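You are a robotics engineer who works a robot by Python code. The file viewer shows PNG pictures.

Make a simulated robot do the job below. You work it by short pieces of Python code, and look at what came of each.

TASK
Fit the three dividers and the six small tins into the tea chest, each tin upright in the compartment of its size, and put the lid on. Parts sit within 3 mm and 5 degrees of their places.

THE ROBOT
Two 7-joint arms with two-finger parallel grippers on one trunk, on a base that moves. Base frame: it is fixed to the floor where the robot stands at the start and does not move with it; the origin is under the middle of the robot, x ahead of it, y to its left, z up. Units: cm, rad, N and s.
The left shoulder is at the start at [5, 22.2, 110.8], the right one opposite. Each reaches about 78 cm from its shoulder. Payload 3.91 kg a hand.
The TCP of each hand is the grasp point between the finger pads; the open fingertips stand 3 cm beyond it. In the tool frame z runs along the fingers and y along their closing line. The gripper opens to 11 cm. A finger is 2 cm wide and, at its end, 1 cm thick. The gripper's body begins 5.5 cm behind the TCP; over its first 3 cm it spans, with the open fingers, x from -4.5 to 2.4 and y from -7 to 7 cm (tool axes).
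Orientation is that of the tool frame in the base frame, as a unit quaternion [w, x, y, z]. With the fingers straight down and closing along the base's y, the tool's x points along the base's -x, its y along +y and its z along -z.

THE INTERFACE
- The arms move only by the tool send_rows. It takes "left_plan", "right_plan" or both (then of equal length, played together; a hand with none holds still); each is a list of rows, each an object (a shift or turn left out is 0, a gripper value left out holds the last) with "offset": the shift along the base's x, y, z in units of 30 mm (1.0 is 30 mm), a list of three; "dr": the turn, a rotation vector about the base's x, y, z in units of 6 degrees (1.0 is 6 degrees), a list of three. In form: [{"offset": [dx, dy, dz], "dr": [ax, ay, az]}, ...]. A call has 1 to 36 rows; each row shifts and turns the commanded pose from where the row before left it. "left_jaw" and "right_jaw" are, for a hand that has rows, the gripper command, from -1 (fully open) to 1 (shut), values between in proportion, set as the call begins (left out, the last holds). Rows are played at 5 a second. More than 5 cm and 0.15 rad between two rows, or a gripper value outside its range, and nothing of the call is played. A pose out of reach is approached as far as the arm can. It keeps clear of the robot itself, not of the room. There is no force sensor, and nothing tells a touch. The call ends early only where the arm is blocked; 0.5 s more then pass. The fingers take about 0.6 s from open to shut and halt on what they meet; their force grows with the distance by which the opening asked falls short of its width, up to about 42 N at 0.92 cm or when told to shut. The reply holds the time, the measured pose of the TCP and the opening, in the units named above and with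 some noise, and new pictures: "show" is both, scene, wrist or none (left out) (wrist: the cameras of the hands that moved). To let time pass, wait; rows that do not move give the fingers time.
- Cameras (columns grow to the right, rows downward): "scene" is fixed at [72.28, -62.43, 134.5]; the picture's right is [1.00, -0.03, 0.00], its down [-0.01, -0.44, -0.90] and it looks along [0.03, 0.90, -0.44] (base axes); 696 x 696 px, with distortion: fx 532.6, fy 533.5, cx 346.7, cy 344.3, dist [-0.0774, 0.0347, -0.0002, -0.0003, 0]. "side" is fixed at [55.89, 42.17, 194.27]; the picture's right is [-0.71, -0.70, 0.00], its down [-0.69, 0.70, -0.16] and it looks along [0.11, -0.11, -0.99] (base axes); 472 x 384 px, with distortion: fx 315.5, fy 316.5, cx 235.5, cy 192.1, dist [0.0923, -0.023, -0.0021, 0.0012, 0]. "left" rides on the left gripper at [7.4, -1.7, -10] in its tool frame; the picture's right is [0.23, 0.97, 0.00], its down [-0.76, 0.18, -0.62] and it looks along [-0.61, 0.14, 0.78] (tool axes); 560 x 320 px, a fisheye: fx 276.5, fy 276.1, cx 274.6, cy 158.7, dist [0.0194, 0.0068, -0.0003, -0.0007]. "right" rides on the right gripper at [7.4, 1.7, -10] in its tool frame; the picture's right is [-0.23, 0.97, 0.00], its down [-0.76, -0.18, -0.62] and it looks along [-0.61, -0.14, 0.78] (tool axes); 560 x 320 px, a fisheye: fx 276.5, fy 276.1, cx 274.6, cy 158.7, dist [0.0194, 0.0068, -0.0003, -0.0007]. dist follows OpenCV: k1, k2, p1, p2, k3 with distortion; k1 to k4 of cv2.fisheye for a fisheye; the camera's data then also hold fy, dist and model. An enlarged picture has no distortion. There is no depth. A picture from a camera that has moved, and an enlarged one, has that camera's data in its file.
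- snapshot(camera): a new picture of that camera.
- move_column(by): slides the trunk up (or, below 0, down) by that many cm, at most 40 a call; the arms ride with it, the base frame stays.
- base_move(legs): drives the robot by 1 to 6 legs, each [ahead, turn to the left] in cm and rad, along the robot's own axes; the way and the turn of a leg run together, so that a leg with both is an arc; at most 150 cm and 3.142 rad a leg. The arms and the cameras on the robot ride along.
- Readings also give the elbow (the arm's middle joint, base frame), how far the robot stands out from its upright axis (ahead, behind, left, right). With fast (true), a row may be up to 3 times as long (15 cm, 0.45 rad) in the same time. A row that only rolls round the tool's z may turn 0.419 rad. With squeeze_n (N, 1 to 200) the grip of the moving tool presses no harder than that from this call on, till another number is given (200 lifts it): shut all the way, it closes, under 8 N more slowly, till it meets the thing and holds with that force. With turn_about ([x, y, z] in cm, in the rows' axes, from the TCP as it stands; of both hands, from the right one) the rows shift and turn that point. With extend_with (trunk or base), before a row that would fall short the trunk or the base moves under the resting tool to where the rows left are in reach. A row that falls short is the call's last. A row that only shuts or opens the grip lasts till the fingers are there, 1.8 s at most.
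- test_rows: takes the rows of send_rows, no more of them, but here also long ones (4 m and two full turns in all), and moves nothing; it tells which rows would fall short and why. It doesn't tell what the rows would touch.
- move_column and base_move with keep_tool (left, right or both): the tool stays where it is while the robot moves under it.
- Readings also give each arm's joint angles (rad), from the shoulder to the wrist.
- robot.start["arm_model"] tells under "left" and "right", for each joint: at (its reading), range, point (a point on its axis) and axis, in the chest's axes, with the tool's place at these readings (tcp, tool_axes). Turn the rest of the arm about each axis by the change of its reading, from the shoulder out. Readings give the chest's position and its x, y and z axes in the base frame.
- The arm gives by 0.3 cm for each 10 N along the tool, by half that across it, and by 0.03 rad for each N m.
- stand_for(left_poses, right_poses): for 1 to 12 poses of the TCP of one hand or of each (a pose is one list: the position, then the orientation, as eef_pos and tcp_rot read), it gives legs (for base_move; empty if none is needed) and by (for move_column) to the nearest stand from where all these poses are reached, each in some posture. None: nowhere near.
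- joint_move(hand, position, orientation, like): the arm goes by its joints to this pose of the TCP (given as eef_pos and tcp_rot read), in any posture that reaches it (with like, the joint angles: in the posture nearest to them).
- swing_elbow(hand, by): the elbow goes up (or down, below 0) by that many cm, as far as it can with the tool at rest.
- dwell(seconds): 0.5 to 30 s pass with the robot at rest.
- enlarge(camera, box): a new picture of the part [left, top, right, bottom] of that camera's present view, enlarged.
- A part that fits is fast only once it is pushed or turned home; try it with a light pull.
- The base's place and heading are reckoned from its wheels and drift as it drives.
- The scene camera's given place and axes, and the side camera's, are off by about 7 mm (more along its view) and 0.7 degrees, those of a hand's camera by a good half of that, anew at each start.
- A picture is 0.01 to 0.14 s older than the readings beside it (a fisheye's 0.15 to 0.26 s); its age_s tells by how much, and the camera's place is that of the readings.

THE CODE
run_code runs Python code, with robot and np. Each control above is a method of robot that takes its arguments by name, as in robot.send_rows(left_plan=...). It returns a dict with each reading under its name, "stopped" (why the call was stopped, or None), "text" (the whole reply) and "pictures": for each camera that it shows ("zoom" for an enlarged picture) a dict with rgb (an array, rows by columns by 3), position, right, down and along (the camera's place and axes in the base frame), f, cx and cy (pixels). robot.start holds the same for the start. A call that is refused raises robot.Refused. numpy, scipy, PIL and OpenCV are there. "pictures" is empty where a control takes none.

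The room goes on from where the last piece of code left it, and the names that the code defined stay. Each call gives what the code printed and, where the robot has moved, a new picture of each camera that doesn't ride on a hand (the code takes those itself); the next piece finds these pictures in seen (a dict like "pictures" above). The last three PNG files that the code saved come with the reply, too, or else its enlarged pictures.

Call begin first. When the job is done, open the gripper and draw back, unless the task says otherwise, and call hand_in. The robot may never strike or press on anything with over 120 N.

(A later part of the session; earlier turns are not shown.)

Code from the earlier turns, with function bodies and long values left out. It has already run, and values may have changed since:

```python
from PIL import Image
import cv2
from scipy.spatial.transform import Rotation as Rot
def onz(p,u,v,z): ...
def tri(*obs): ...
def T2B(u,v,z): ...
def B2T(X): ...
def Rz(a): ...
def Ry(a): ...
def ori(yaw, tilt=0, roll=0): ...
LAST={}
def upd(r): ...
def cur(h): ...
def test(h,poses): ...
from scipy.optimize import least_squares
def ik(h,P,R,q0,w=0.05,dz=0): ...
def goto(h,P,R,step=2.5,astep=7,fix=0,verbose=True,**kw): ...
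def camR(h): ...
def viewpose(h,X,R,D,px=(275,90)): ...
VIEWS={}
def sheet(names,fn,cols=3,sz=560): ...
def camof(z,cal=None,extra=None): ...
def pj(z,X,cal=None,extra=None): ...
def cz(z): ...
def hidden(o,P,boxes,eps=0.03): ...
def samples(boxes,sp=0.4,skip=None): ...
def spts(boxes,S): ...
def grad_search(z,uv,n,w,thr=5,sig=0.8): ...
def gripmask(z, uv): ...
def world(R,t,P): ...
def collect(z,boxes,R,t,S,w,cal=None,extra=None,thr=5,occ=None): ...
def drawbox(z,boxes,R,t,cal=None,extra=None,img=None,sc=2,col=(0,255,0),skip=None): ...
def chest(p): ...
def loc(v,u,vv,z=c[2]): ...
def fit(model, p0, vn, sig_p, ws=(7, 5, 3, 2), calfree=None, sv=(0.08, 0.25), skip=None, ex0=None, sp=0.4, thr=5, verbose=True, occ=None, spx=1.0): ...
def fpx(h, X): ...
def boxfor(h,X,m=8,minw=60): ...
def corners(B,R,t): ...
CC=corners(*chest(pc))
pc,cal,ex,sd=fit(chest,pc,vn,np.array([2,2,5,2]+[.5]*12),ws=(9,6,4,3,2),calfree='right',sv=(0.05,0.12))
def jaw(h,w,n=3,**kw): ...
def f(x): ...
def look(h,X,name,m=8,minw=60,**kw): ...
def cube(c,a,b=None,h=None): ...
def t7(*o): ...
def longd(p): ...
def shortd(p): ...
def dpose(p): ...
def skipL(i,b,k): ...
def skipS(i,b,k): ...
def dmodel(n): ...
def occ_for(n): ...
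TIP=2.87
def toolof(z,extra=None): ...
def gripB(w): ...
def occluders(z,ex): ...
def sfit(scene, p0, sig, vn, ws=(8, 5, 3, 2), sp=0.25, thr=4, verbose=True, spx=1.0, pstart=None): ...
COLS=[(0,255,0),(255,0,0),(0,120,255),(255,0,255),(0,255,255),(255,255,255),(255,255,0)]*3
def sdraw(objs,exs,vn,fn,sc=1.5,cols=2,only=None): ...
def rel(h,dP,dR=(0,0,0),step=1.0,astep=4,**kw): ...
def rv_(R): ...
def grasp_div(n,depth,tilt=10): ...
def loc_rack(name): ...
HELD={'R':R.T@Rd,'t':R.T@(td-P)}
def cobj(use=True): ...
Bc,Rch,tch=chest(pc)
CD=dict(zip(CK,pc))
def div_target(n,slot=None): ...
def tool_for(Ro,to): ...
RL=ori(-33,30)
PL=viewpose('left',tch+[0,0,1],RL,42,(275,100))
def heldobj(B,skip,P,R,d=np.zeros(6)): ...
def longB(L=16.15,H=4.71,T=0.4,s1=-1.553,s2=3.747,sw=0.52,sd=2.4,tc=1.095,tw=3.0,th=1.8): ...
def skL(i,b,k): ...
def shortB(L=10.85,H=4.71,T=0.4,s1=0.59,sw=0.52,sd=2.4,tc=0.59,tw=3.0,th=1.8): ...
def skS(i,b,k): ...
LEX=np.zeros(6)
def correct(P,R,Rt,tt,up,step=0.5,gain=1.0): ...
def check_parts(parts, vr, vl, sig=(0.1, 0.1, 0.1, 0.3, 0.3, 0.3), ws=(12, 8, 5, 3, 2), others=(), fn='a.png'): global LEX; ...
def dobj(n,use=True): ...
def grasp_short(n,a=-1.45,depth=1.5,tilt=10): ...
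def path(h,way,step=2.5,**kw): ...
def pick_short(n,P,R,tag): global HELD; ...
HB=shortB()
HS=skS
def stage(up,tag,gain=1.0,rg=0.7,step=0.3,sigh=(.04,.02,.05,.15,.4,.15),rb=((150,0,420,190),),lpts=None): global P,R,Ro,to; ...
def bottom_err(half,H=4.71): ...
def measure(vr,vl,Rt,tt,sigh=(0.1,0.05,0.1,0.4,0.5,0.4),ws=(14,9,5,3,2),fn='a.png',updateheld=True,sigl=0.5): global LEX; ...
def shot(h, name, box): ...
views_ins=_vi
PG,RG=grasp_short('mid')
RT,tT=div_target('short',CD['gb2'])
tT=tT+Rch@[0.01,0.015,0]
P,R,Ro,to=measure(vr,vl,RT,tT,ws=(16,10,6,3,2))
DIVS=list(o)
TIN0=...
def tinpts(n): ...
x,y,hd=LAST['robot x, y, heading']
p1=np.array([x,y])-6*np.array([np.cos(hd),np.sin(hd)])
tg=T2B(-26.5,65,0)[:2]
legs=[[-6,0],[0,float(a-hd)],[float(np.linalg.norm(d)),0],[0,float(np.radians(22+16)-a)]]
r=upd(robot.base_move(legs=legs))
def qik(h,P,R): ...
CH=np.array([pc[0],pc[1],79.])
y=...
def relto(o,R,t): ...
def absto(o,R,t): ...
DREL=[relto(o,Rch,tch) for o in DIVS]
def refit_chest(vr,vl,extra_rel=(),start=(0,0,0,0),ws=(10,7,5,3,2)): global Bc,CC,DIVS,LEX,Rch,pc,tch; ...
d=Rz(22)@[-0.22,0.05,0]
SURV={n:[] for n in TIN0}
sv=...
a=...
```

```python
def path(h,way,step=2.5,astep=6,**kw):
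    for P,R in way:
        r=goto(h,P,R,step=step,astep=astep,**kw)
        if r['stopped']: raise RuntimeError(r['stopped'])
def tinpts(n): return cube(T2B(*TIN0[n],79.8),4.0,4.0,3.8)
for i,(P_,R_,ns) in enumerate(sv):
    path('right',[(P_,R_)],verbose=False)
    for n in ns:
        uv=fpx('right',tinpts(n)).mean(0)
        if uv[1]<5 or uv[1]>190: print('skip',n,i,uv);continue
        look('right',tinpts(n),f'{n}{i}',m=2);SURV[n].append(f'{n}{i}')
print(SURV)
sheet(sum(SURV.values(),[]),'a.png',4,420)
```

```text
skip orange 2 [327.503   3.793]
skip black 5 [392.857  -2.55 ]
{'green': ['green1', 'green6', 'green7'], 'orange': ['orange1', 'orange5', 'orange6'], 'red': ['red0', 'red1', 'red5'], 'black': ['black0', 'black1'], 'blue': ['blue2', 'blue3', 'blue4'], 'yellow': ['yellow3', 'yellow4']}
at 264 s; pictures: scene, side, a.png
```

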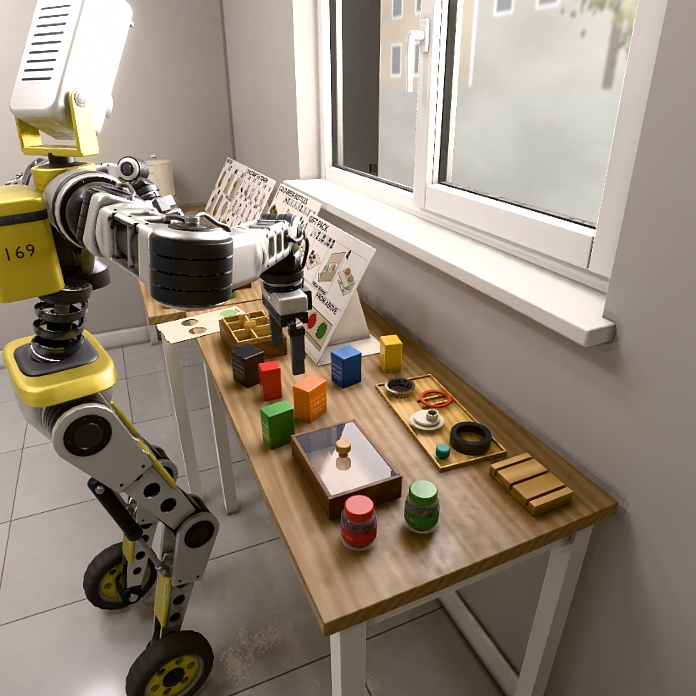

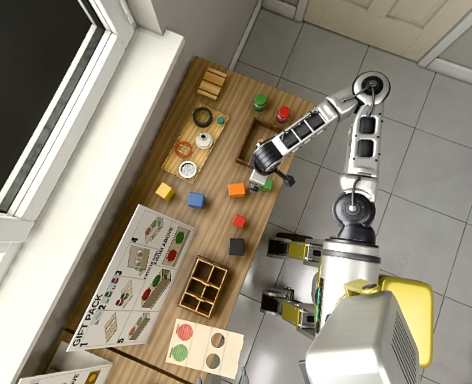

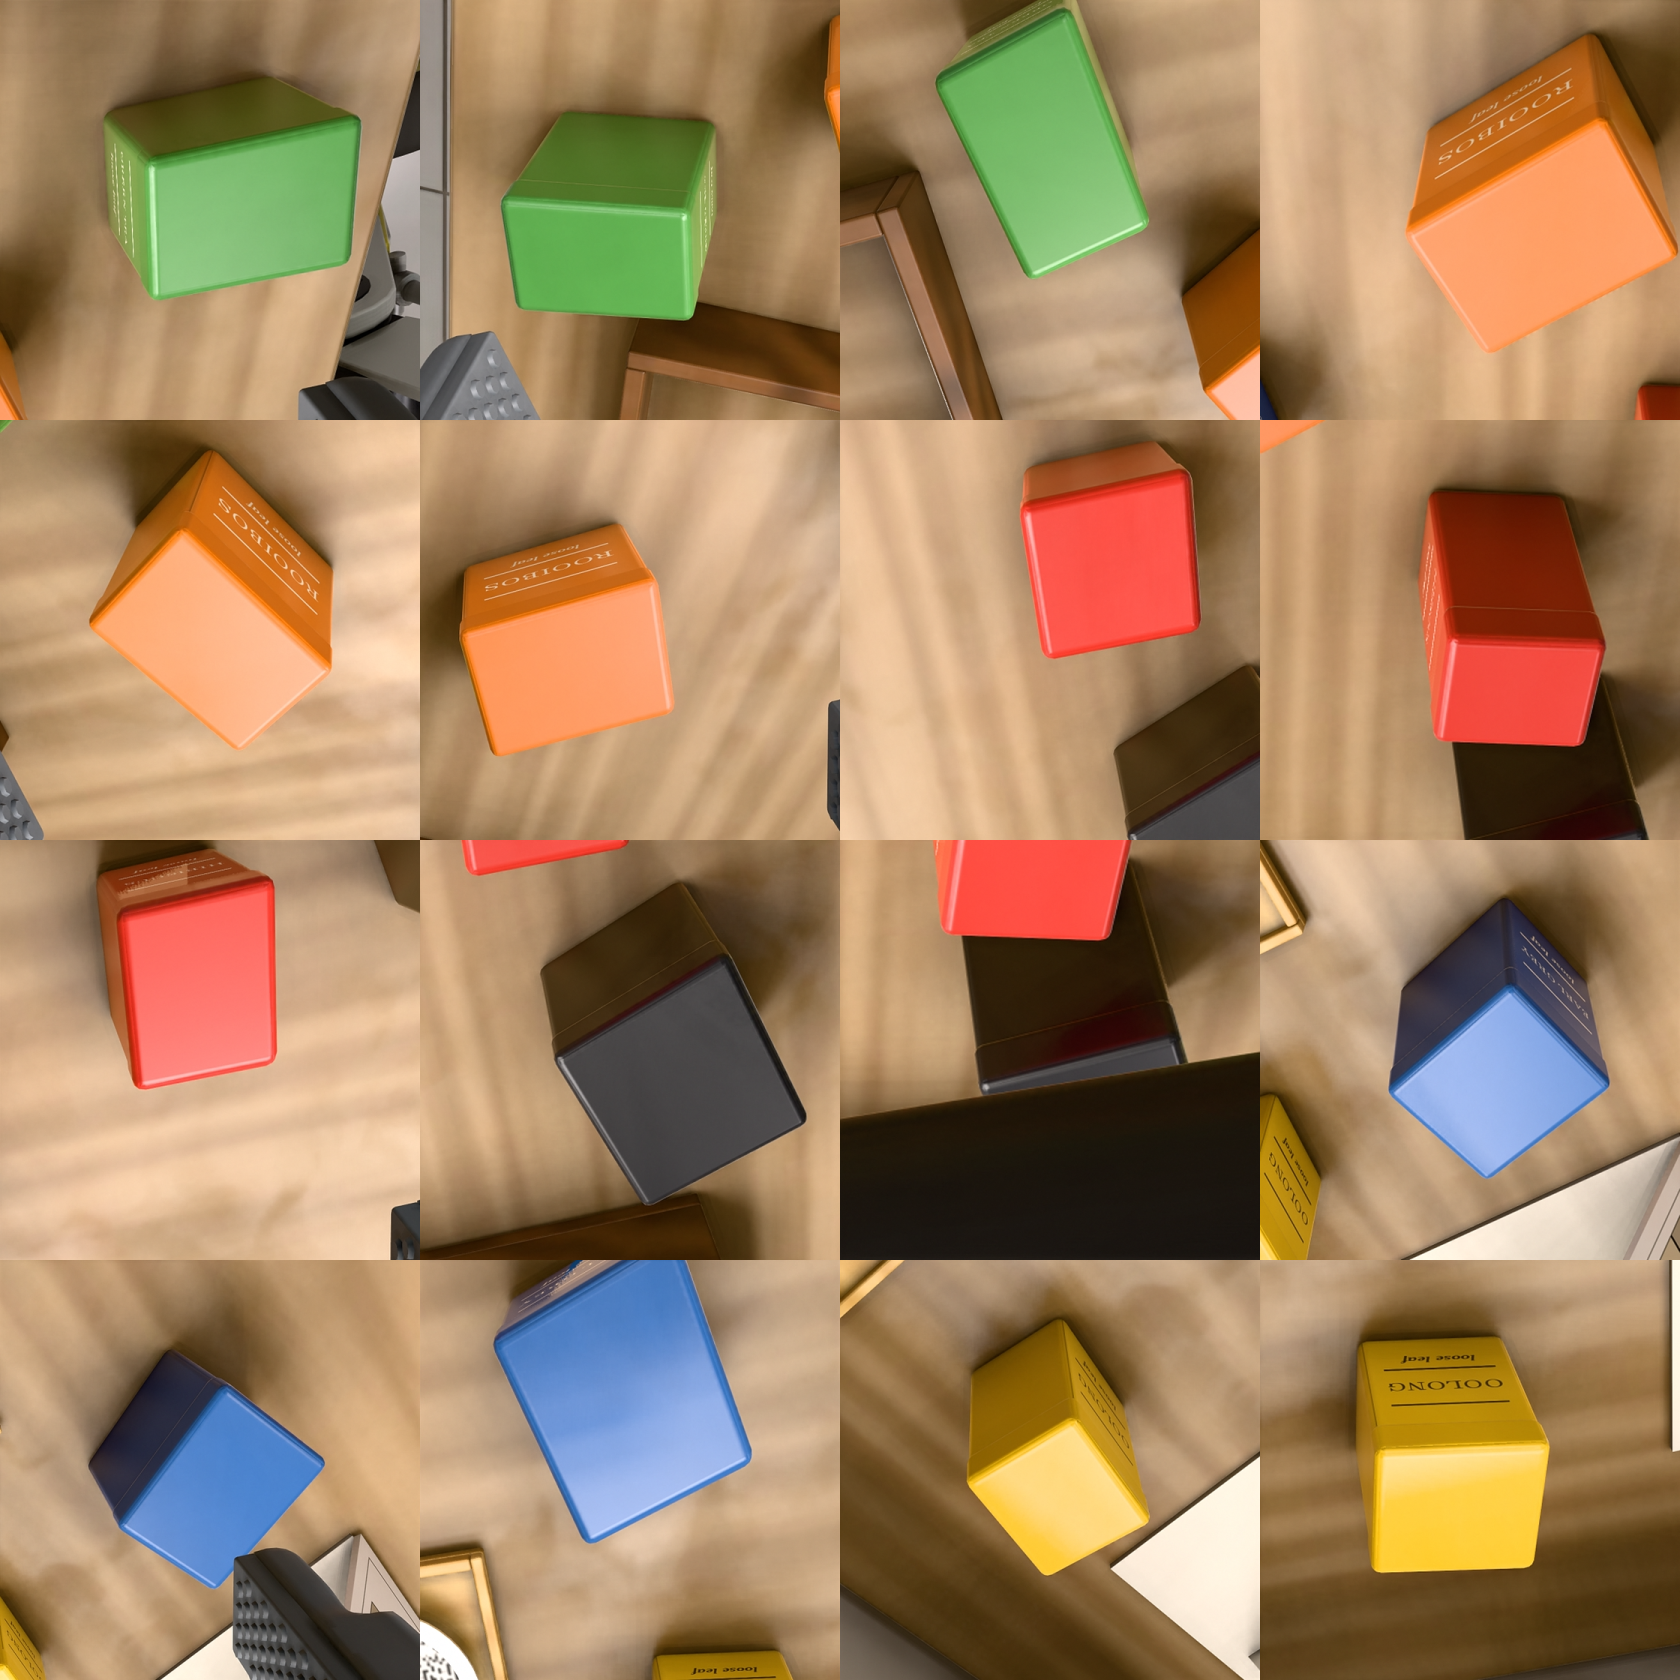

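```python
TC={'green':('green1',[(148,153),(361,116),(351,262),(154,300)]),'orange':('orange1',[(147,232),(344,116),(419,254),(230,354)]),'red':('red0',[(182,85),(351,48),(360,207),(206,240)]),
'black':('black0',[(134,213),(308,112),(388,278),(228,366)]),'blue':('blue2',[(249,143),(350,242),(227,339),(129,252)]),'yellow':('yellow3',[(234,156),(310,260),(206,316),(127,220)])}
k=560/420
ztop=tri((cz(VIEWS['green1']),148*k,153*k),(cz(VIEWS['green6']),273*k,320*k))[0][2];print(ztop)
ZT=pc[3]-CD['hb'];print('table',ZT)
def tinB(a,b,h,lip=0.035,hc=1.1):
    # frame at the centre of the bottom
    return [([-a/2+lip,-b/2+lip,0],[a/2-lip,b/2-lip,h-hc+.1]),([-a/2,-b/2,h-hc],[a/2,b/2,h])]
def skT(i,b,k): return k!=2 and ((i==0 and b[2]==1) or (i==1 and b[2]==0))
TP={}
for n,(v,px) in TC.items():
    X=np.array([onz(cz(VIEWS[v]),u*k,w*k,ztop) for u,w in px]);c=X.mean(0);e1=(X[1]-X[0]+X[2]-X[3])/2;e2=(X[3]-X[0]+X[2]-X[1])/2
    TP[n]=np.array([c[0],c[1],np.degrees(np.arctan2(e1[1],e1[0])),np.linalg.norm(e1)+.05,np.linalg.norm(e2)+.05,ztop-ZT]);print(n,TP[n])
def tobj(p,use=True): return (tinB(*p[3:6]),Rz(p[2]),np.array([p[0],p[1],ZT]),skT,use)
EXS={}
for n in TP:
    vn_=SURV[n]
    def sc(p): return [tobj(p[:6])]+[tobj(TP[m],False) for m in TP if m!=n],{v:p[6+6*i:12+6*i] for i,v in enumerate(vn_)}
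    p,sd=sfit(sc,np.r_[TP[n],np.zeros(6*len(vn_))],[1,1,5,.5,.5,.5]+([.06]*3+[.1]*3)*len(vn_),vn_,ws=(24,16,10,6,4),sp=0.15,thr=3,spx=2)
    TP[n]=p[:6];EXS.update(sc(p)[1]);print(n,p[:6],'sd',sd[:6],B2T([p[0],p[1],0]))
sdraw([tobj(TP[n]) for n in TP],EXS,sum(SURV.values(),[]),'a.png',sc=0.8,cols=4)
```

```text
83.28224477499013
table 76.1652377973414
green [  62.27    19.036 -148.245    5.181    3.592    7.117]
orange [  67.914   27.837 -127.458    5.608    4.019    7.117]
red [  59.298   35.155 -159.996    4.012    3.516    7.117]
black [  53.726   42.036 -137.697    5.179    5.725    7.117]
blue [ 75.455  40.883 126.157   4.561   5.186   7.117]
yellow [ 85.973  46.61  101.089   4.655   3.987   7.117]
  fit [('green1', 0, 282, 0.39), ('green6', 0, 288, 0.53), ('green7', 0, 193, 0.71)]
green [  62.293   19.059 -147.317    5.095    3.42     7.425] sd [0.045 0.045 0.172 0.015 0.015 0.045] [ 5.312 38.794  0.   ]
  fit [('orange1', 0, 291, 0.4), ('orange5', 0, 307, 0.48), ('orange6', 0, 242, 0.65)]
orange [  67.93    27.834 -128.275    5.559    3.92     7.367] sd [0.047 0.047 0.174 0.015 0.016 0.038] [13.826 44.818  0.   ]
  fit [('red0', 0, 207, 0.75), ('red1', 0, 265, 0.81), ('red5', 0, 228, 1.0)]
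red [  59.343   35.184 -160.366    3.942    3.405    7.432] sd [0.048 0.05  0.271 0.015 0.018 0.04 ] [ 8.617 54.849  0.   ]
  fit [('black0', 0, 261, 0.22), ('black1', 0, 89, 0.47)]
black [  53.826   41.949 -138.108    5.158    5.39     7.651] sd [0.077 0.088 0.231 0.019 0.036 0.066] [ 6.037 63.189  0.   ]
  fit [('blue2', 0, 310, 0.75), ('blue3', 0, 236, 0.37), ('blue4', 0, 115, 0.61)]
blue [ 75.473  40.768 125.31    4.472   5.161   7.416] sd [0.047 0.052 0.214 0.021 0.019 0.049] [25.665 53.984  0.   ]
  fit [('yellow3', 0, 289, 0.36), ('yellow4', 0, 289, 0.59)]
yellow [ 85.907  46.485 100.48    4.534   3.962   7.316] sd [0.063 0.066 0.227 0.018 0.02  0.041] [37.481 55.377  0.   ]
at 264 s; pictures: a.png
```

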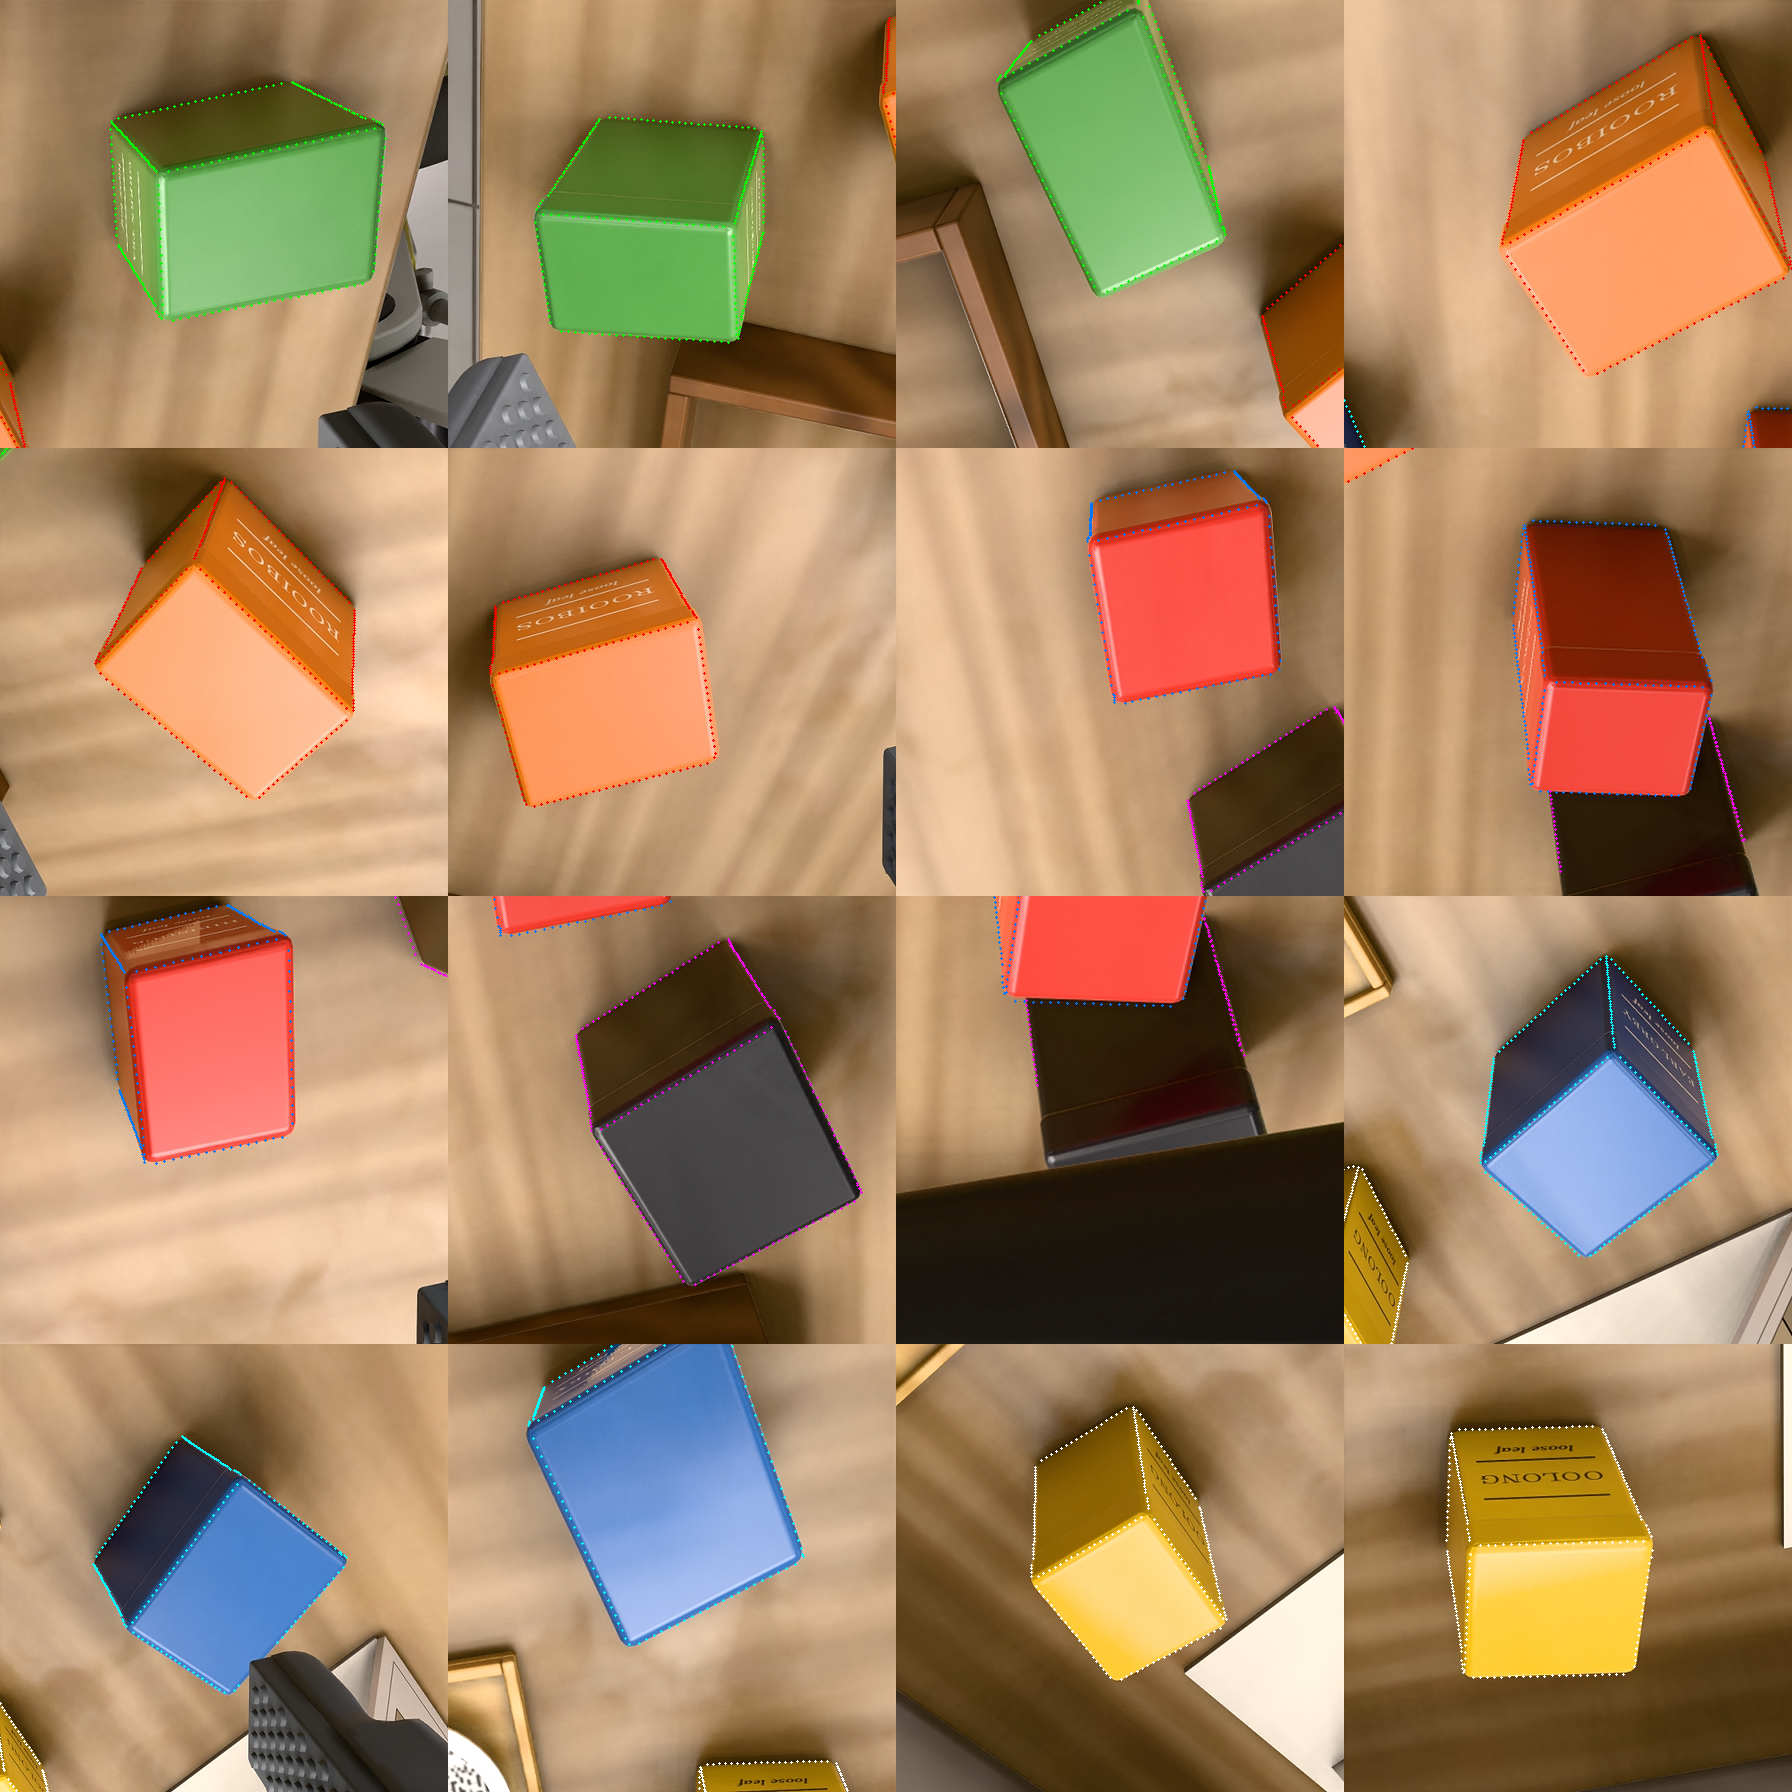

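```python
def rounded(o,S,c):
    # offsets (object frame) that take sharp-edge samples to the outline of a box rounded by r, seen from c; and which are outline
    B,R,t,r=o[0],o[1],o[2],o[5];P=spts(B,S);co=R.T@(c-t)
    sg=np.where(S[2]>0,0,np.where(S[1]>0.5,1.,-1.));Q=P-r*sg
    n=np.cross(S[2],Q-co);n/=np.linalg.norm(n,axis=1)[:,None];n*=np.sign((n*sg).sum(1))[:,None]
    ok=(n*sg>=-1e-6).all(1)
    Bn=np.array(B,float);L=((Bn[S[0],1]-Bn[S[0],0])*S[2]).sum(1);tt=(S[1]*S[2]).sum(1)*L;ok&=(tt>r)&(tt<L-r)
    return -r*sg+r*n,ok
def visible(z,ex,objs,k,S,eo=-0.06):
    o=objs[k];c,Rc=camof(z,None,ex);P=spts(o[0],S);off=np.zeros_like(P);ok=np.ones(len(P),bool);eps=0.03
    if len(o)>5: off,ok=rounded(o,S,c);eps=0.4*o[5]+0.02
    W=world(o[1],o[2],P+off);ok&=~hidden(o[1].T@(c-o[2]),P+off,o[0],eps)&(((W-c)@Rc[:,2])>1)
    for B,R,t,e in occluders(z,ex)+[(q[0],q[1],q[2],eo) for j,q in enumerate(objs) if j!=k]:
        i=np.where(ok)[0]
        if len(i): ok[i]&=~hidden(R.T@(c-t),(W[i]-t)@R,B,e)
    return P,off,W,ok
def sfit(scene,p0,sig,vn,ws=(8,5,3,2),sp=0.25,thr=4,verbose=True,spx=1.0,pstart=None):
    p0=np.array(p0,float);p=p0.copy() if pstart is None else np.array(pstart,float);sig=np.array(sig,float)
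    for w in ws:
        objs,exs=scene(p);SS=[samples(o[0],min(sp,0.12) if len(o)>5 else sp,o[3]) if o[4] else None for o in objs];D=[]
        for v in vn:
            z=VIEWS[v];H,Wd=z['rgb'].shape[:2]
            for k,o in enumerate(objs):
                if not o[4]: continue
                S=SS[k];P,off,W,ok=visible(z,exs[v],objs,k,S)
                uv=pj(z,W,None,exs[v]);tg=pj(z,W+0.05*S[2]@o[1].T,None,exs[v])-uv;ln=np.linalg.norm(tg,axis=1);tg/=ln[:,None]+1e-9;n=np.c_[-tg[:,1],tg[:,0]]
                ok&=(uv[:,0]>w+2)&(uv[:,0]<Wd-w-3)&(uv[:,1]>w+2)&(uv[:,1]<H-w-3)&~gripmask(z,uv)&(ln>0.25*np.median(ln))
                idx=np.where(ok)[0]
                if not len(idx): continue
                d,g=grad_search(z,uv[idx],n[idx],w,thr);idx=idx[g]
                if len(idx): D.append((v,k,idx,uv[idx]+d[g,None]*n[idx],n[idx],off[idx]))
        def res(x,split=False):
            objs,exs=scene(x);Ps={k:spts(o[0],SS[k]) for k,o in enumerate(objs) if o[4]}
            out=[((pj(VIEWS[v],world(objs[k][1],objs[k][2],Ps[k][idx]+off),None,exs[v])-uv)*n).sum(1) for v,k,idx,uv,n,off in D]
            if split: return out
            r=np.concatenate(out);k=max(0.6,w/4)
            return np.r_[np.sign(r)*k*np.sqrt(np.log1p((r/k)**2))/spx/2,(x-p0)/sig]
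        s=least_squares(res,p,max_nfev=12);p=s.x
    global FITQ;FITQ=[(d[0],d[1],len(a),round(float(np.median(np.abs(a))),2)) for d,a in zip(D,res(p,True))]
    if verbose: print('  fit',FITQ)
    return p,np.sqrt(np.diag(np.linalg.inv(s.jac.T@s.jac)))
def sdraw(objs,exs,vn,fn,sc=1.5,cols=2,only=None):
    ims=[]
    for v in vn:
        z=VIEWS[v];img=cv2.resize(z['rgb'],None,fx=sc,fy=sc,interpolation=cv2.INTER_CUBIC)
        for k,o in enumerate(objs):
            if (only is None and not o[4]) or (only is not None and k not in only): continue
            S=samples(o[0],0.19,o[3]);P,off,W,ok=visible(z,exs[v],objs,k,S,0.02)
            for u,w in pj(z,W[ok],None,exs[v]):
                if abs(u)<5000 and abs(w)<5000: cv2.circle(img,(int(round((u+.5)*sc-.5)),int(round((w+.5)*sc-.5))),1,(255,255,255) if len(o)>5 else COLS[k],-1)
        ims.append(img)
    while len(ims)%cols and len(ims)>1: ims.append(np.zeros_like(ims[0]))
    Image.fromarray(np.vstack([np.hstack(ims[i:i+cols]) for i in range(0,len(ims),cols)])).save(fn)
RAD=0.25
def tobj(p,use=True,lip=0.035): return (tinB(*p[3:6],lip=lip),Rz(p[2]),np.array([p[0],p[1],ZT]),skT,use,RAD)
TP['black'][4]=5.7;TP['black'][5]=7.4
for RAD in (0.15,0.3,0.22):
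  print('r',RAD)
  for n in TP:
    vn_=SURV[n]
    def sc(p): return [tobj(p[:6],True,p[6])]+[tobj(TP[m],False) for m in TP if m!=n],{v:p[7+6*i:13+6*i] for i,v in enumerate(vn_)}
    p,sd=sfit(sc,np.r_[TP[n][:5],7.4,0.035,np.zeros(6*len(vn_))],[1,1,5,.5,.5,.2,.05]+([.06]*3+[.1]*3)*len(vn_),vn_,ws=(16,10,6,4),thr=3,spx=1,verbose=False)
    TP[n]=p[:6];EXS.update(sc(p)[1]);print(n,p[:7],[q[3] for q in FITQ])
z=cz(VIEWS['t0']);print('card corner',B2T(onz(z,424,251,76.3)),'foot',B2T(onz(z,437,447,76.3)),B2T(onz(z,472,442,76.3)))
print('card corner now',B2T(onz(cz(VIEWS['n0']),103*.8,563*.8,76.3)),B2T(onz(cz(VIEWS['yellow3']),271*4/3,308*4/3,76.3)))
```

```text
r 0.15
green [  62.317   19.051 -147.452    5.082    3.518    7.505    0.045] [0.4, 0.37, 0.29]
orange [  67.921   27.821 -128.051    5.637    4.071    7.245    0.039] [0.24, 0.35, 0.47]
red [  59.326   35.183 -160.888    3.998    3.497    7.498    0.045] [0.26, 0.56, 0.27]
black [  53.786   42.011 -138.161    5.205    5.573    7.535    0.042] [0.19, 0.18]
blue [ 75.494  40.756 125.41    4.619   5.233   7.4     0.058] [0.28, 0.34, 0.21]
yellow [ 85.909  46.477 101.167   4.631   4.022   7.363   0.041] [0.22, 0.09]
r 0.3
green [  62.285   19.078 -147.473    5.097    3.553    7.578    0.04 ] [0.65, 0.52, 0.27]
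orange [  67.933   27.834 -128.039    5.704    4.173    7.221    0.039] [0.21, 0.35, 0.38]
red [  59.33    35.137 -160.841    4.036    3.537    7.57     0.03 ] [0.25, 0.44, 0.3]
black [  53.76    42.055 -138.177    5.238    5.701    7.497    0.042] [0.19, 0.22]
blue [ 75.499  40.749 125.457   4.648   5.251   7.474   0.036] [0.13, 0.17, 0.18]
yellow [ 85.899  46.446 101.218   4.663   4.067   7.454   0.029] [0.16, 0.09]
r 0.22
green [  62.316   19.056 -147.424    5.17     3.551    7.464    0.032] [0.71, 0.45, 0.42]
orange [  67.926   27.84  -128.025    5.687    4.122    7.242    0.047] [0.25, 0.32, 0.36]
red [  59.328   35.159 -160.867    4.019    3.521    7.527    0.04 ] [0.18, 0.49, 0.23]
black [  53.773   42.034 -138.172    5.221    5.637    7.512    0.042] [0.19, 0.21]
blue [ 75.496  40.753 125.423   4.632   5.241   7.437   0.047] [0.22, 0.3, 0.19]
yellow [ 85.905  46.46  101.183   4.648   4.045   7.405   0.036] [0.16, 0.08]
card corner [22.385 63.164 76.3  ] foot [41.619 63.244 76.3  ] [41.714 66.432 76.3  ]
card corner now [21.872 63.362 76.3  ] [41.343 63.291 76.3  ]
at 264 s; pictures: none, as the robot has not moved
```

```python
RAD=0.25;TH_=7.45
aN,aF=-2.955,2.37;bR,bM,bL=-4.75,1.10,5.85
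TI={'blue':dict(sz=(5.2,4.6),yaw=35.4,ax='b',off=(0.35,0),cell=(aF,bM),ov=2.0),
'black':dict(sz=(5.2,5.7),yaw=41.8,ax='a',off=(0,0),cell=(aF,bR),ov=2.0),
'green':dict(sz=(5.2,3.5),yaw=32.6,ax='a',off=(0,0.1),cell=(aF,bL),ov=2.0),
'orange':dict(sz=(4.0,5.7),yaw=-38.0,ax='b',off=(-0.6,0),cell=(aN,bR),ov=2.0),
'red':dict(sz=(4.0,3.5),yaw=19.1,ax='b',off=(-0.6,0),cell=(aN,bL),ov=2.0),
'yellow':dict(sz=(4.0,4.6),yaw=11.2,ax='b',off=(0,0),cell=(aN,bM),ov=0.7)}
for n,d in TI.items():
    d['B']=tinB(d['sz'][0]+.04,d['sz'][1]+.04,TH_,lip=0.04);d['R']=Rz(d['yaw']);d['t']=np.array([TP[n][0],TP[n][1],ZT]);d['w']=d['sz'][0 if d['ax']=='a' else 1]
ONTABLE=list(TI)
def tinobj(n,use=True): d=TI[n];return (d['B'],d['R'],d['t'],skT,use,RAD)
def tin_grasp(n):
    d=TI[n];R=ori(d['yaw']+(90 if d['ax']=='a' else 0));return d['t']+d['R']@[*d['off'],TH_-d['ov']+TIP],R
def loc_tin(n,name,fn='a.png'):
    sc=lambda p:([tinobj(n)]+[tinobj(m,False) for m in ONTABLE if m!=n],{name:p})
    p,sd=sfit(sc,np.zeros(6),[.12]*3+[.15]*3,[name],ws=(14,9,5,3),thr=3);print('  extra',p,'sd',sd)
    sdraw(*sc(p),[name],fn);return toolof(VIEWS[name],p)
def approach(n,via=()):
    global PG,RG,P,R
    PG,RG=tin_grasp(n);hov=PG+[0,0,TI[n]['ov']+1.5]
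    way=list(via)+[(np.r_[PG[:2],95.],RG),(hov,RG)]
    t=test('right',way+[(PG,RG)]);print(t);assert t.startswith('every row')
    path('right',way[:-1],verbose=False);jaw('right',TI[n]['w']+1.8,n=2);path('right',way[-1:],step=1.2)
    shot('right',n+'_h',[175,0,385,190]);P,R=loc_tin(n,n+'_h');print('to go (tool axes)',(PG-P)@RG,rv_(RG@R.T))
jaw('right',8)
approach('blue',[(T2B(18,47,96),ori(30))])
```

```text
every row is in reach
right at T [25.937 53.92  87.8  ] err [0.031 0.146 0.185] [-0.253  0.039  0.125] w 6.42 q [1.237, 0.806, -1.468, 1.564, 1.34, -1.428, 0.787] elb [  9.  31. 112.]
  fit [('blue_h', 0, 251, 0.45)]
  extra [ 0.054 -0.05   0.194  0.015  0.084 -0.039] sd [0.041 0.038 0.028 0.105 0.115 0.129]
to go (tool axes) [-0.107  0.138  3.621] [-0.115 -0.042  0.278]
at 271 s; pictures: scene, side, a.png
```

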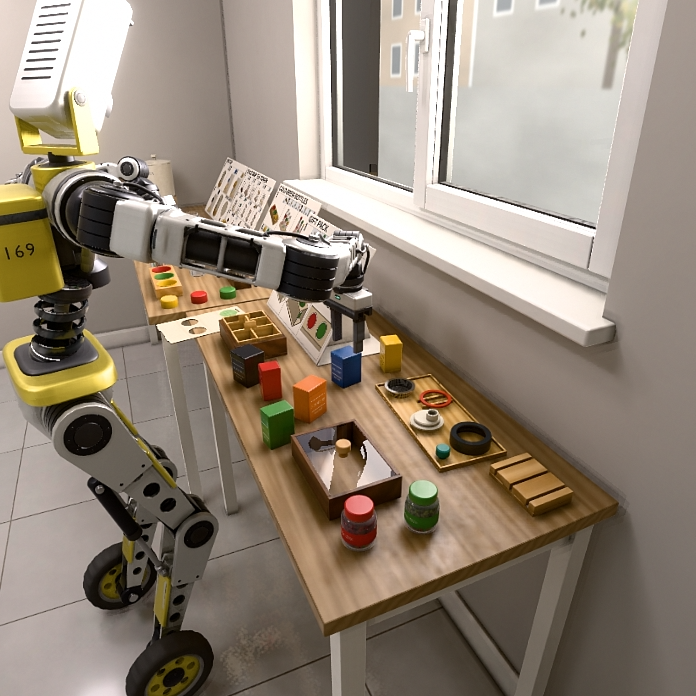

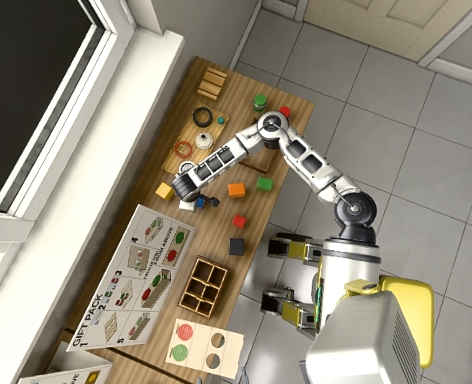

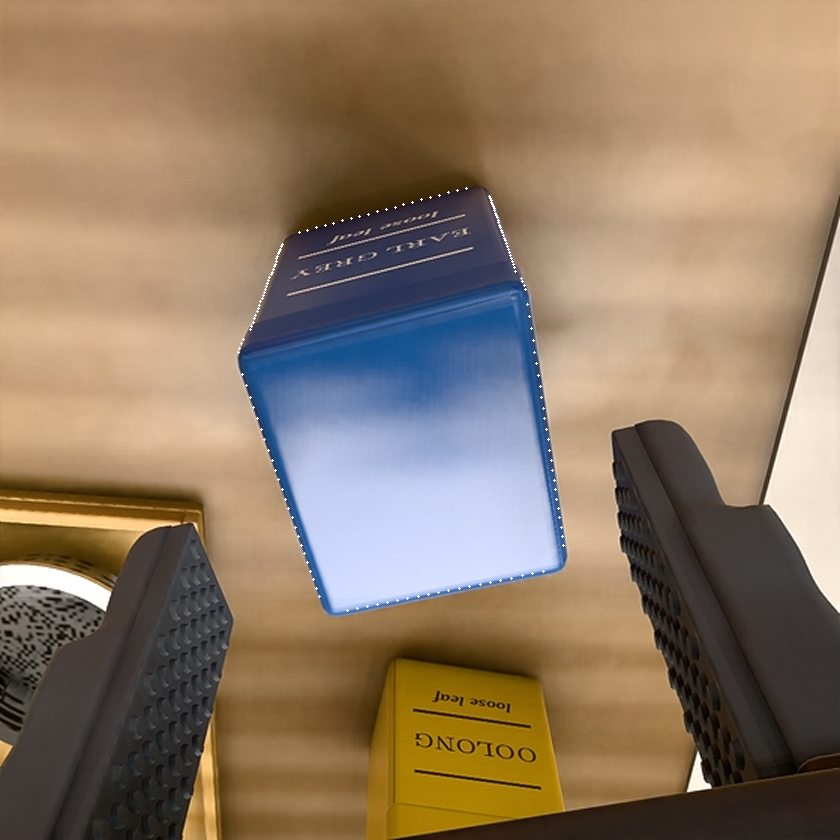

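```python
def heldobj(B,skip,P,R,d=np.zeros(6)):
    Ro=R@HELD['R'];to=P+R@HELD['t']
    o=(B,Ro@Rot.from_rotvec(np.radians(d[3:])).as_matrix(),to+Ro@d[:3],skip,True)
    return o+(RAD,) if skip is skT else o
def pick(n,sq=15,lift=None):
    global HELD,HB,HS,P,R
    d=TI[n]
    rel('right',PG-P,0.7*rv_(RG@R.T),step=0.8)
    shot('right',n+'_g',[175,0,385,190]);P,R=loc_tin(n,n+'_g');e=(PG-P)@RG;print('to go (tool axes)',e,rv_(RG@R.T))
    if abs(e[1])>0.12 or abs(e[0])>0.2 or abs(e[2])>(0.25 if d['ov']>1 else 0.1):
        rel('right',0.8*(PG-P),step=0.8);shot('right',n+'_g',[175,0,385,190]);P,R=loc_tin(n,n+'_g');e=(PG-P)@RG;print('to go (tool axes)',e,rv_(RG@R.T))
    w=jaw('right',0,n=8,squeeze_n=sq);print('width',w,'of',d['w']);assert abs(w-d['w'])<0.4
    HELD={'R':R.T@d['R'],'t':R.T@(d['t']-P)}
    # closing centres the tin between the pads
    k=0 if d['ax']=='a' else 1
    HELD['t'][1]=0;Rn=(ori(90) if k==0 else ori(0)).T;rv=rv_(HELD['R']@Rn.T);HELD['R']=Ry(rv[1])@Rn
    HB=d['B'];HS=skT;ONTABLE.remove(n)
    rel('right',[0,0,1.5],step=0.4);rel('right',[0,0,(lift or 96)-cur('right')[0][2]],step=1.5)
    print('lifted, width',LAST['right_grip_width'],HELD['t'])
def tin_target(n): return Rch.copy(),tch+Rch@[*TI[n]['cell'],-CD['hf']]
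def carry(n,via=(),up=7.3):
    global RT,tT,P,R,Ro,to
    RT,tT=tin_target(n);PP,RP=tool_for(RT,tT)
    way=list(via)+[(np.r_[PP[:2],max(97.5,PP[2]+up+2)],RP),(PP+[0,0,up+1],RP)]
    t=test('right',way+[(PP,RP)]);print(t);assert t.startswith('every row')
    path('right',way[:-1],verbose=False,step=2.2);path('right',way[-1:],step=1.2)
    vr,vl=views_ins(n+'0',rboxes=((150,0,420,190),))
    P,R,Ro,to=measure(vr,vl,RT,tT,ws=(16,10,6,3,2),sigh=sigh_for(n,3))
def sigh_for(n,k=1):
    return (0.02,0.04*k,0.05*k,0.3*k,0.15,0.15) if TI[n]['ax']=='a' else (0.04*k,0.02,0.05*k,0.15,0.3*k,0.15)
pick('blue')
carry('blue',[(T2B(15,55,98),ori(28))])
```

```text
fit [('blue_g', 0, 251, 0.22)]
  extra [-0.003 -0.003  0.071  0.117  0.033 -0.081] sd [0.03  0.031 0.018 0.112 0.109 0.112]
to go (tool axes) [-0.025 -0.002 -0.032] [-0.302 -0.032  0.268]
width 4.66 of 4.6
lifted, width 4.66 [0.346 0.    8.287]
every row is in reach
right at T [13.907 81.538 93.5  ] err [-0.023 -0.052  0.149] [ 0.059 -0.136 -0.15 ] w 4.66 q [1.361, 0.054, -1.494, 1.391, 1.353, -1.593, 1.557] elb [ 12.  53. 112.]
  ex r [ 0.03  0.01 -0.06 -0.   -0.01  0.04] l [-0.04 -0.47  0.06  0.22  0.03  0.23]  held d [ 0.05  0.   -0.01  0.03 -0.25  0.  ]
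  part minus target (chest axes) [0.072 0.007 8.106] rot [ 0.17  -0.154  0.163]
at 286 s; pictures: scene, side, a.png
```

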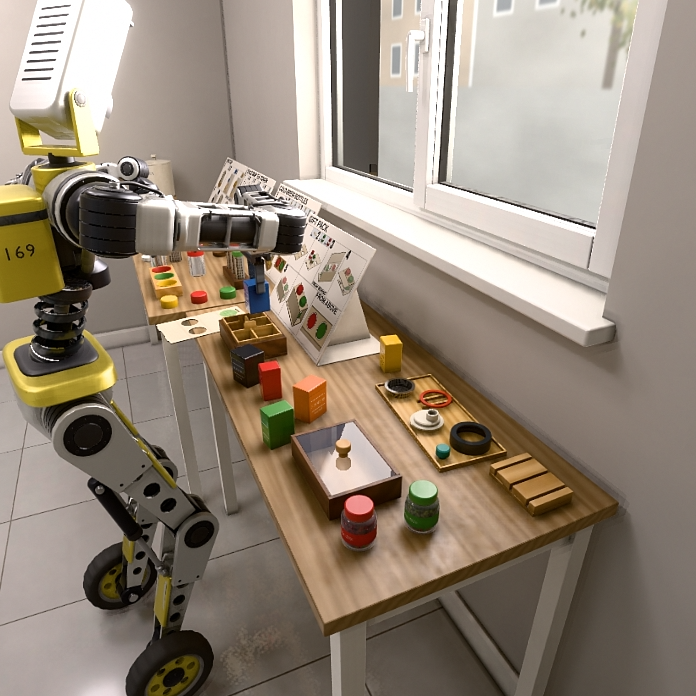

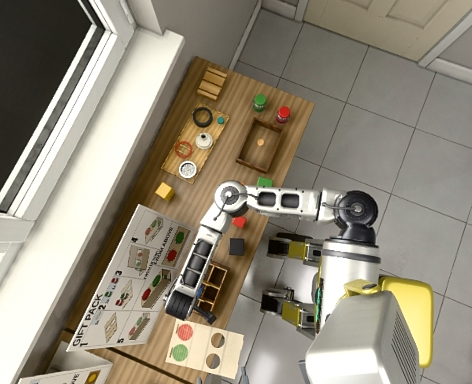

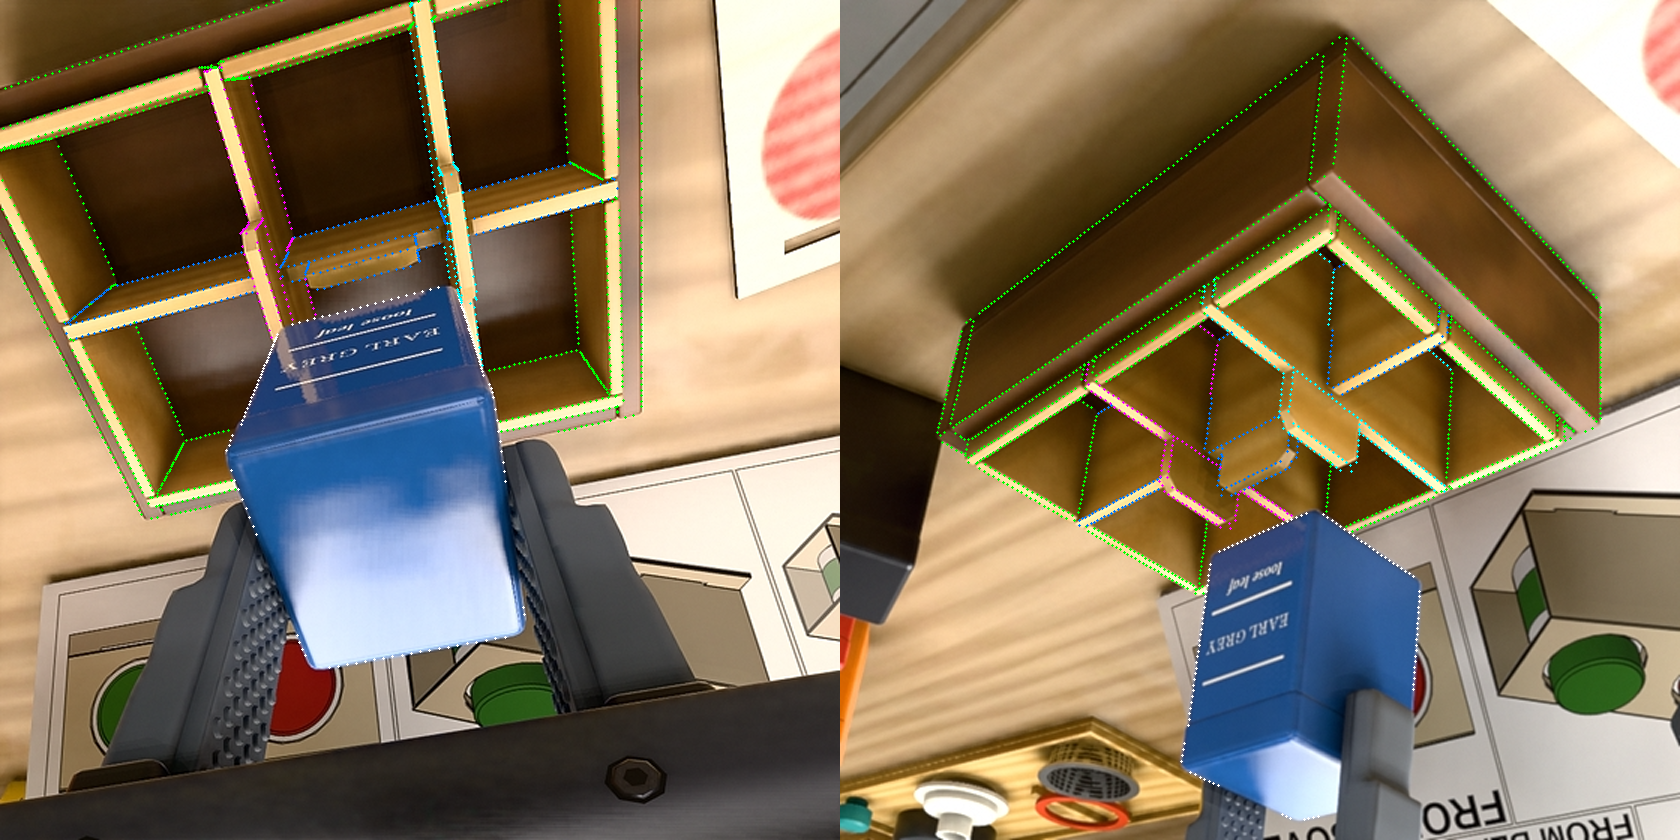

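```python
def berr(n):
    a,b=TI[n]['sz'];pts=np.array([[sa*a/2,sb*b/2,0] for sa in(-1,1) for sb in(-1,1)])
    return np.abs((((pts@Ro.T+to)-(pts@RT.T+tT))@Rch)[:,:2]).max(0)
def insert(n,ups=(5.9,4.2,2.2,0.6)):
    sg=sigh_for(n)
    e,er=stage(6.95,n+'1',gain=0.9,rg=0.7,sigh=sg)
    for k in range(3):
        print('  corner error',berr(n))
        if berr(n).max()<0.075: break
        e,er=stage(6.85,n+'1',gain=0.6,rg=0.5,sigh=sg)
    assert berr(n).max()<0.11
    for up in ups:
        e,er=stage(up,n+'2',gain=0.6,rg=0.4,step=0.3,sigh=sg);print('  corner error',berr(n))
        if e[2]-up>0.3 or np.abs(er).max()>1.5: raise RuntimeError('held up')
    return e
insert('blue')
e,er=stage(-0.1,'blue3',gain=0.6,rg=0.3,step=0.2,sigh=sigh_for('blue'))
```

```text
ex r [ 0.06 -0.01  0.02  0.08 -0.06  0.08] l [-0.03 -0.47  0.01  0.21 -0.02  0.21]  held d [ 0.    0.   -0.01  0.03 -0.03 -0.01]
  part minus target (chest axes) [-0.041  0.05   6.985] rot [ 0.195 -0.251  0.167]
  corner error [0.048 0.058]
  ex r [-0.03 -0.03  0.01  0.16  0.05  0.01] l [-0.02 -0.45 -0.04  0.17 -0.06  0.17]  held d [ 0.   -0.   -0.01  0.    0.    0.  ]
  part minus target (chest axes) [0.093 0.093 5.904] rot [ 0.308 -0.138 -0.358]
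  corner error [0.108 0.109]
  ex r [-0.02 -0.09  0.05  0.12  0.16  0.02] l [-0.02 -0.48 -0.06  0.18 -0.06  0.18]  held d [-0.01 -0.    0.01 -0.02  0.07 -0.03]
  part minus target (chest axes) [0.026 0.092 4.2  ] rot [ 0.335  0.006 -0.345]
  corner error [0.039 0.108]
  ex r [ 0.05  0.08 -0.04  0.01  0.03  0.07] l [ 0.03 -0.42 -0.12  0.09 -0.08  0.12]  held d [-0.01  0.   -0.03  0.01 -0.09 -0.01]
  part minus target (chest axes) [-0.038 -0.058  2.133] rot [ 0.182 -0.168  0.058]
  corner error [0.04 0.06]
  ex r [ 0.18  0.01 -0.02 -0.05 -0.04 -0.04] l [ 0.06 -0.4  -0.16  0.06 -0.08  0.08]  held d [ 0.   -0.01 -0.01  0.01  0.04  0.06]
  part minus target (chest axes) [ 0.003 -0.039  0.574] rot [-0.281  0.104  0.112]
  corner error [0.008 0.044]
  ex r [ 0.04  0.11  0.11  0.02  0.   -0.01] l [ 0.06 -0.41 -0.16  0.06 -0.09  0.09]  held d [ 0.01 -0.    0.03 -0.02  0.07  0.  ]
  part minus target (chest axes) [ 0.016 -0.071  0.007] rot [-0.312  0.071  0.136]
at 297 s; pictures: scene, side, a.png
```

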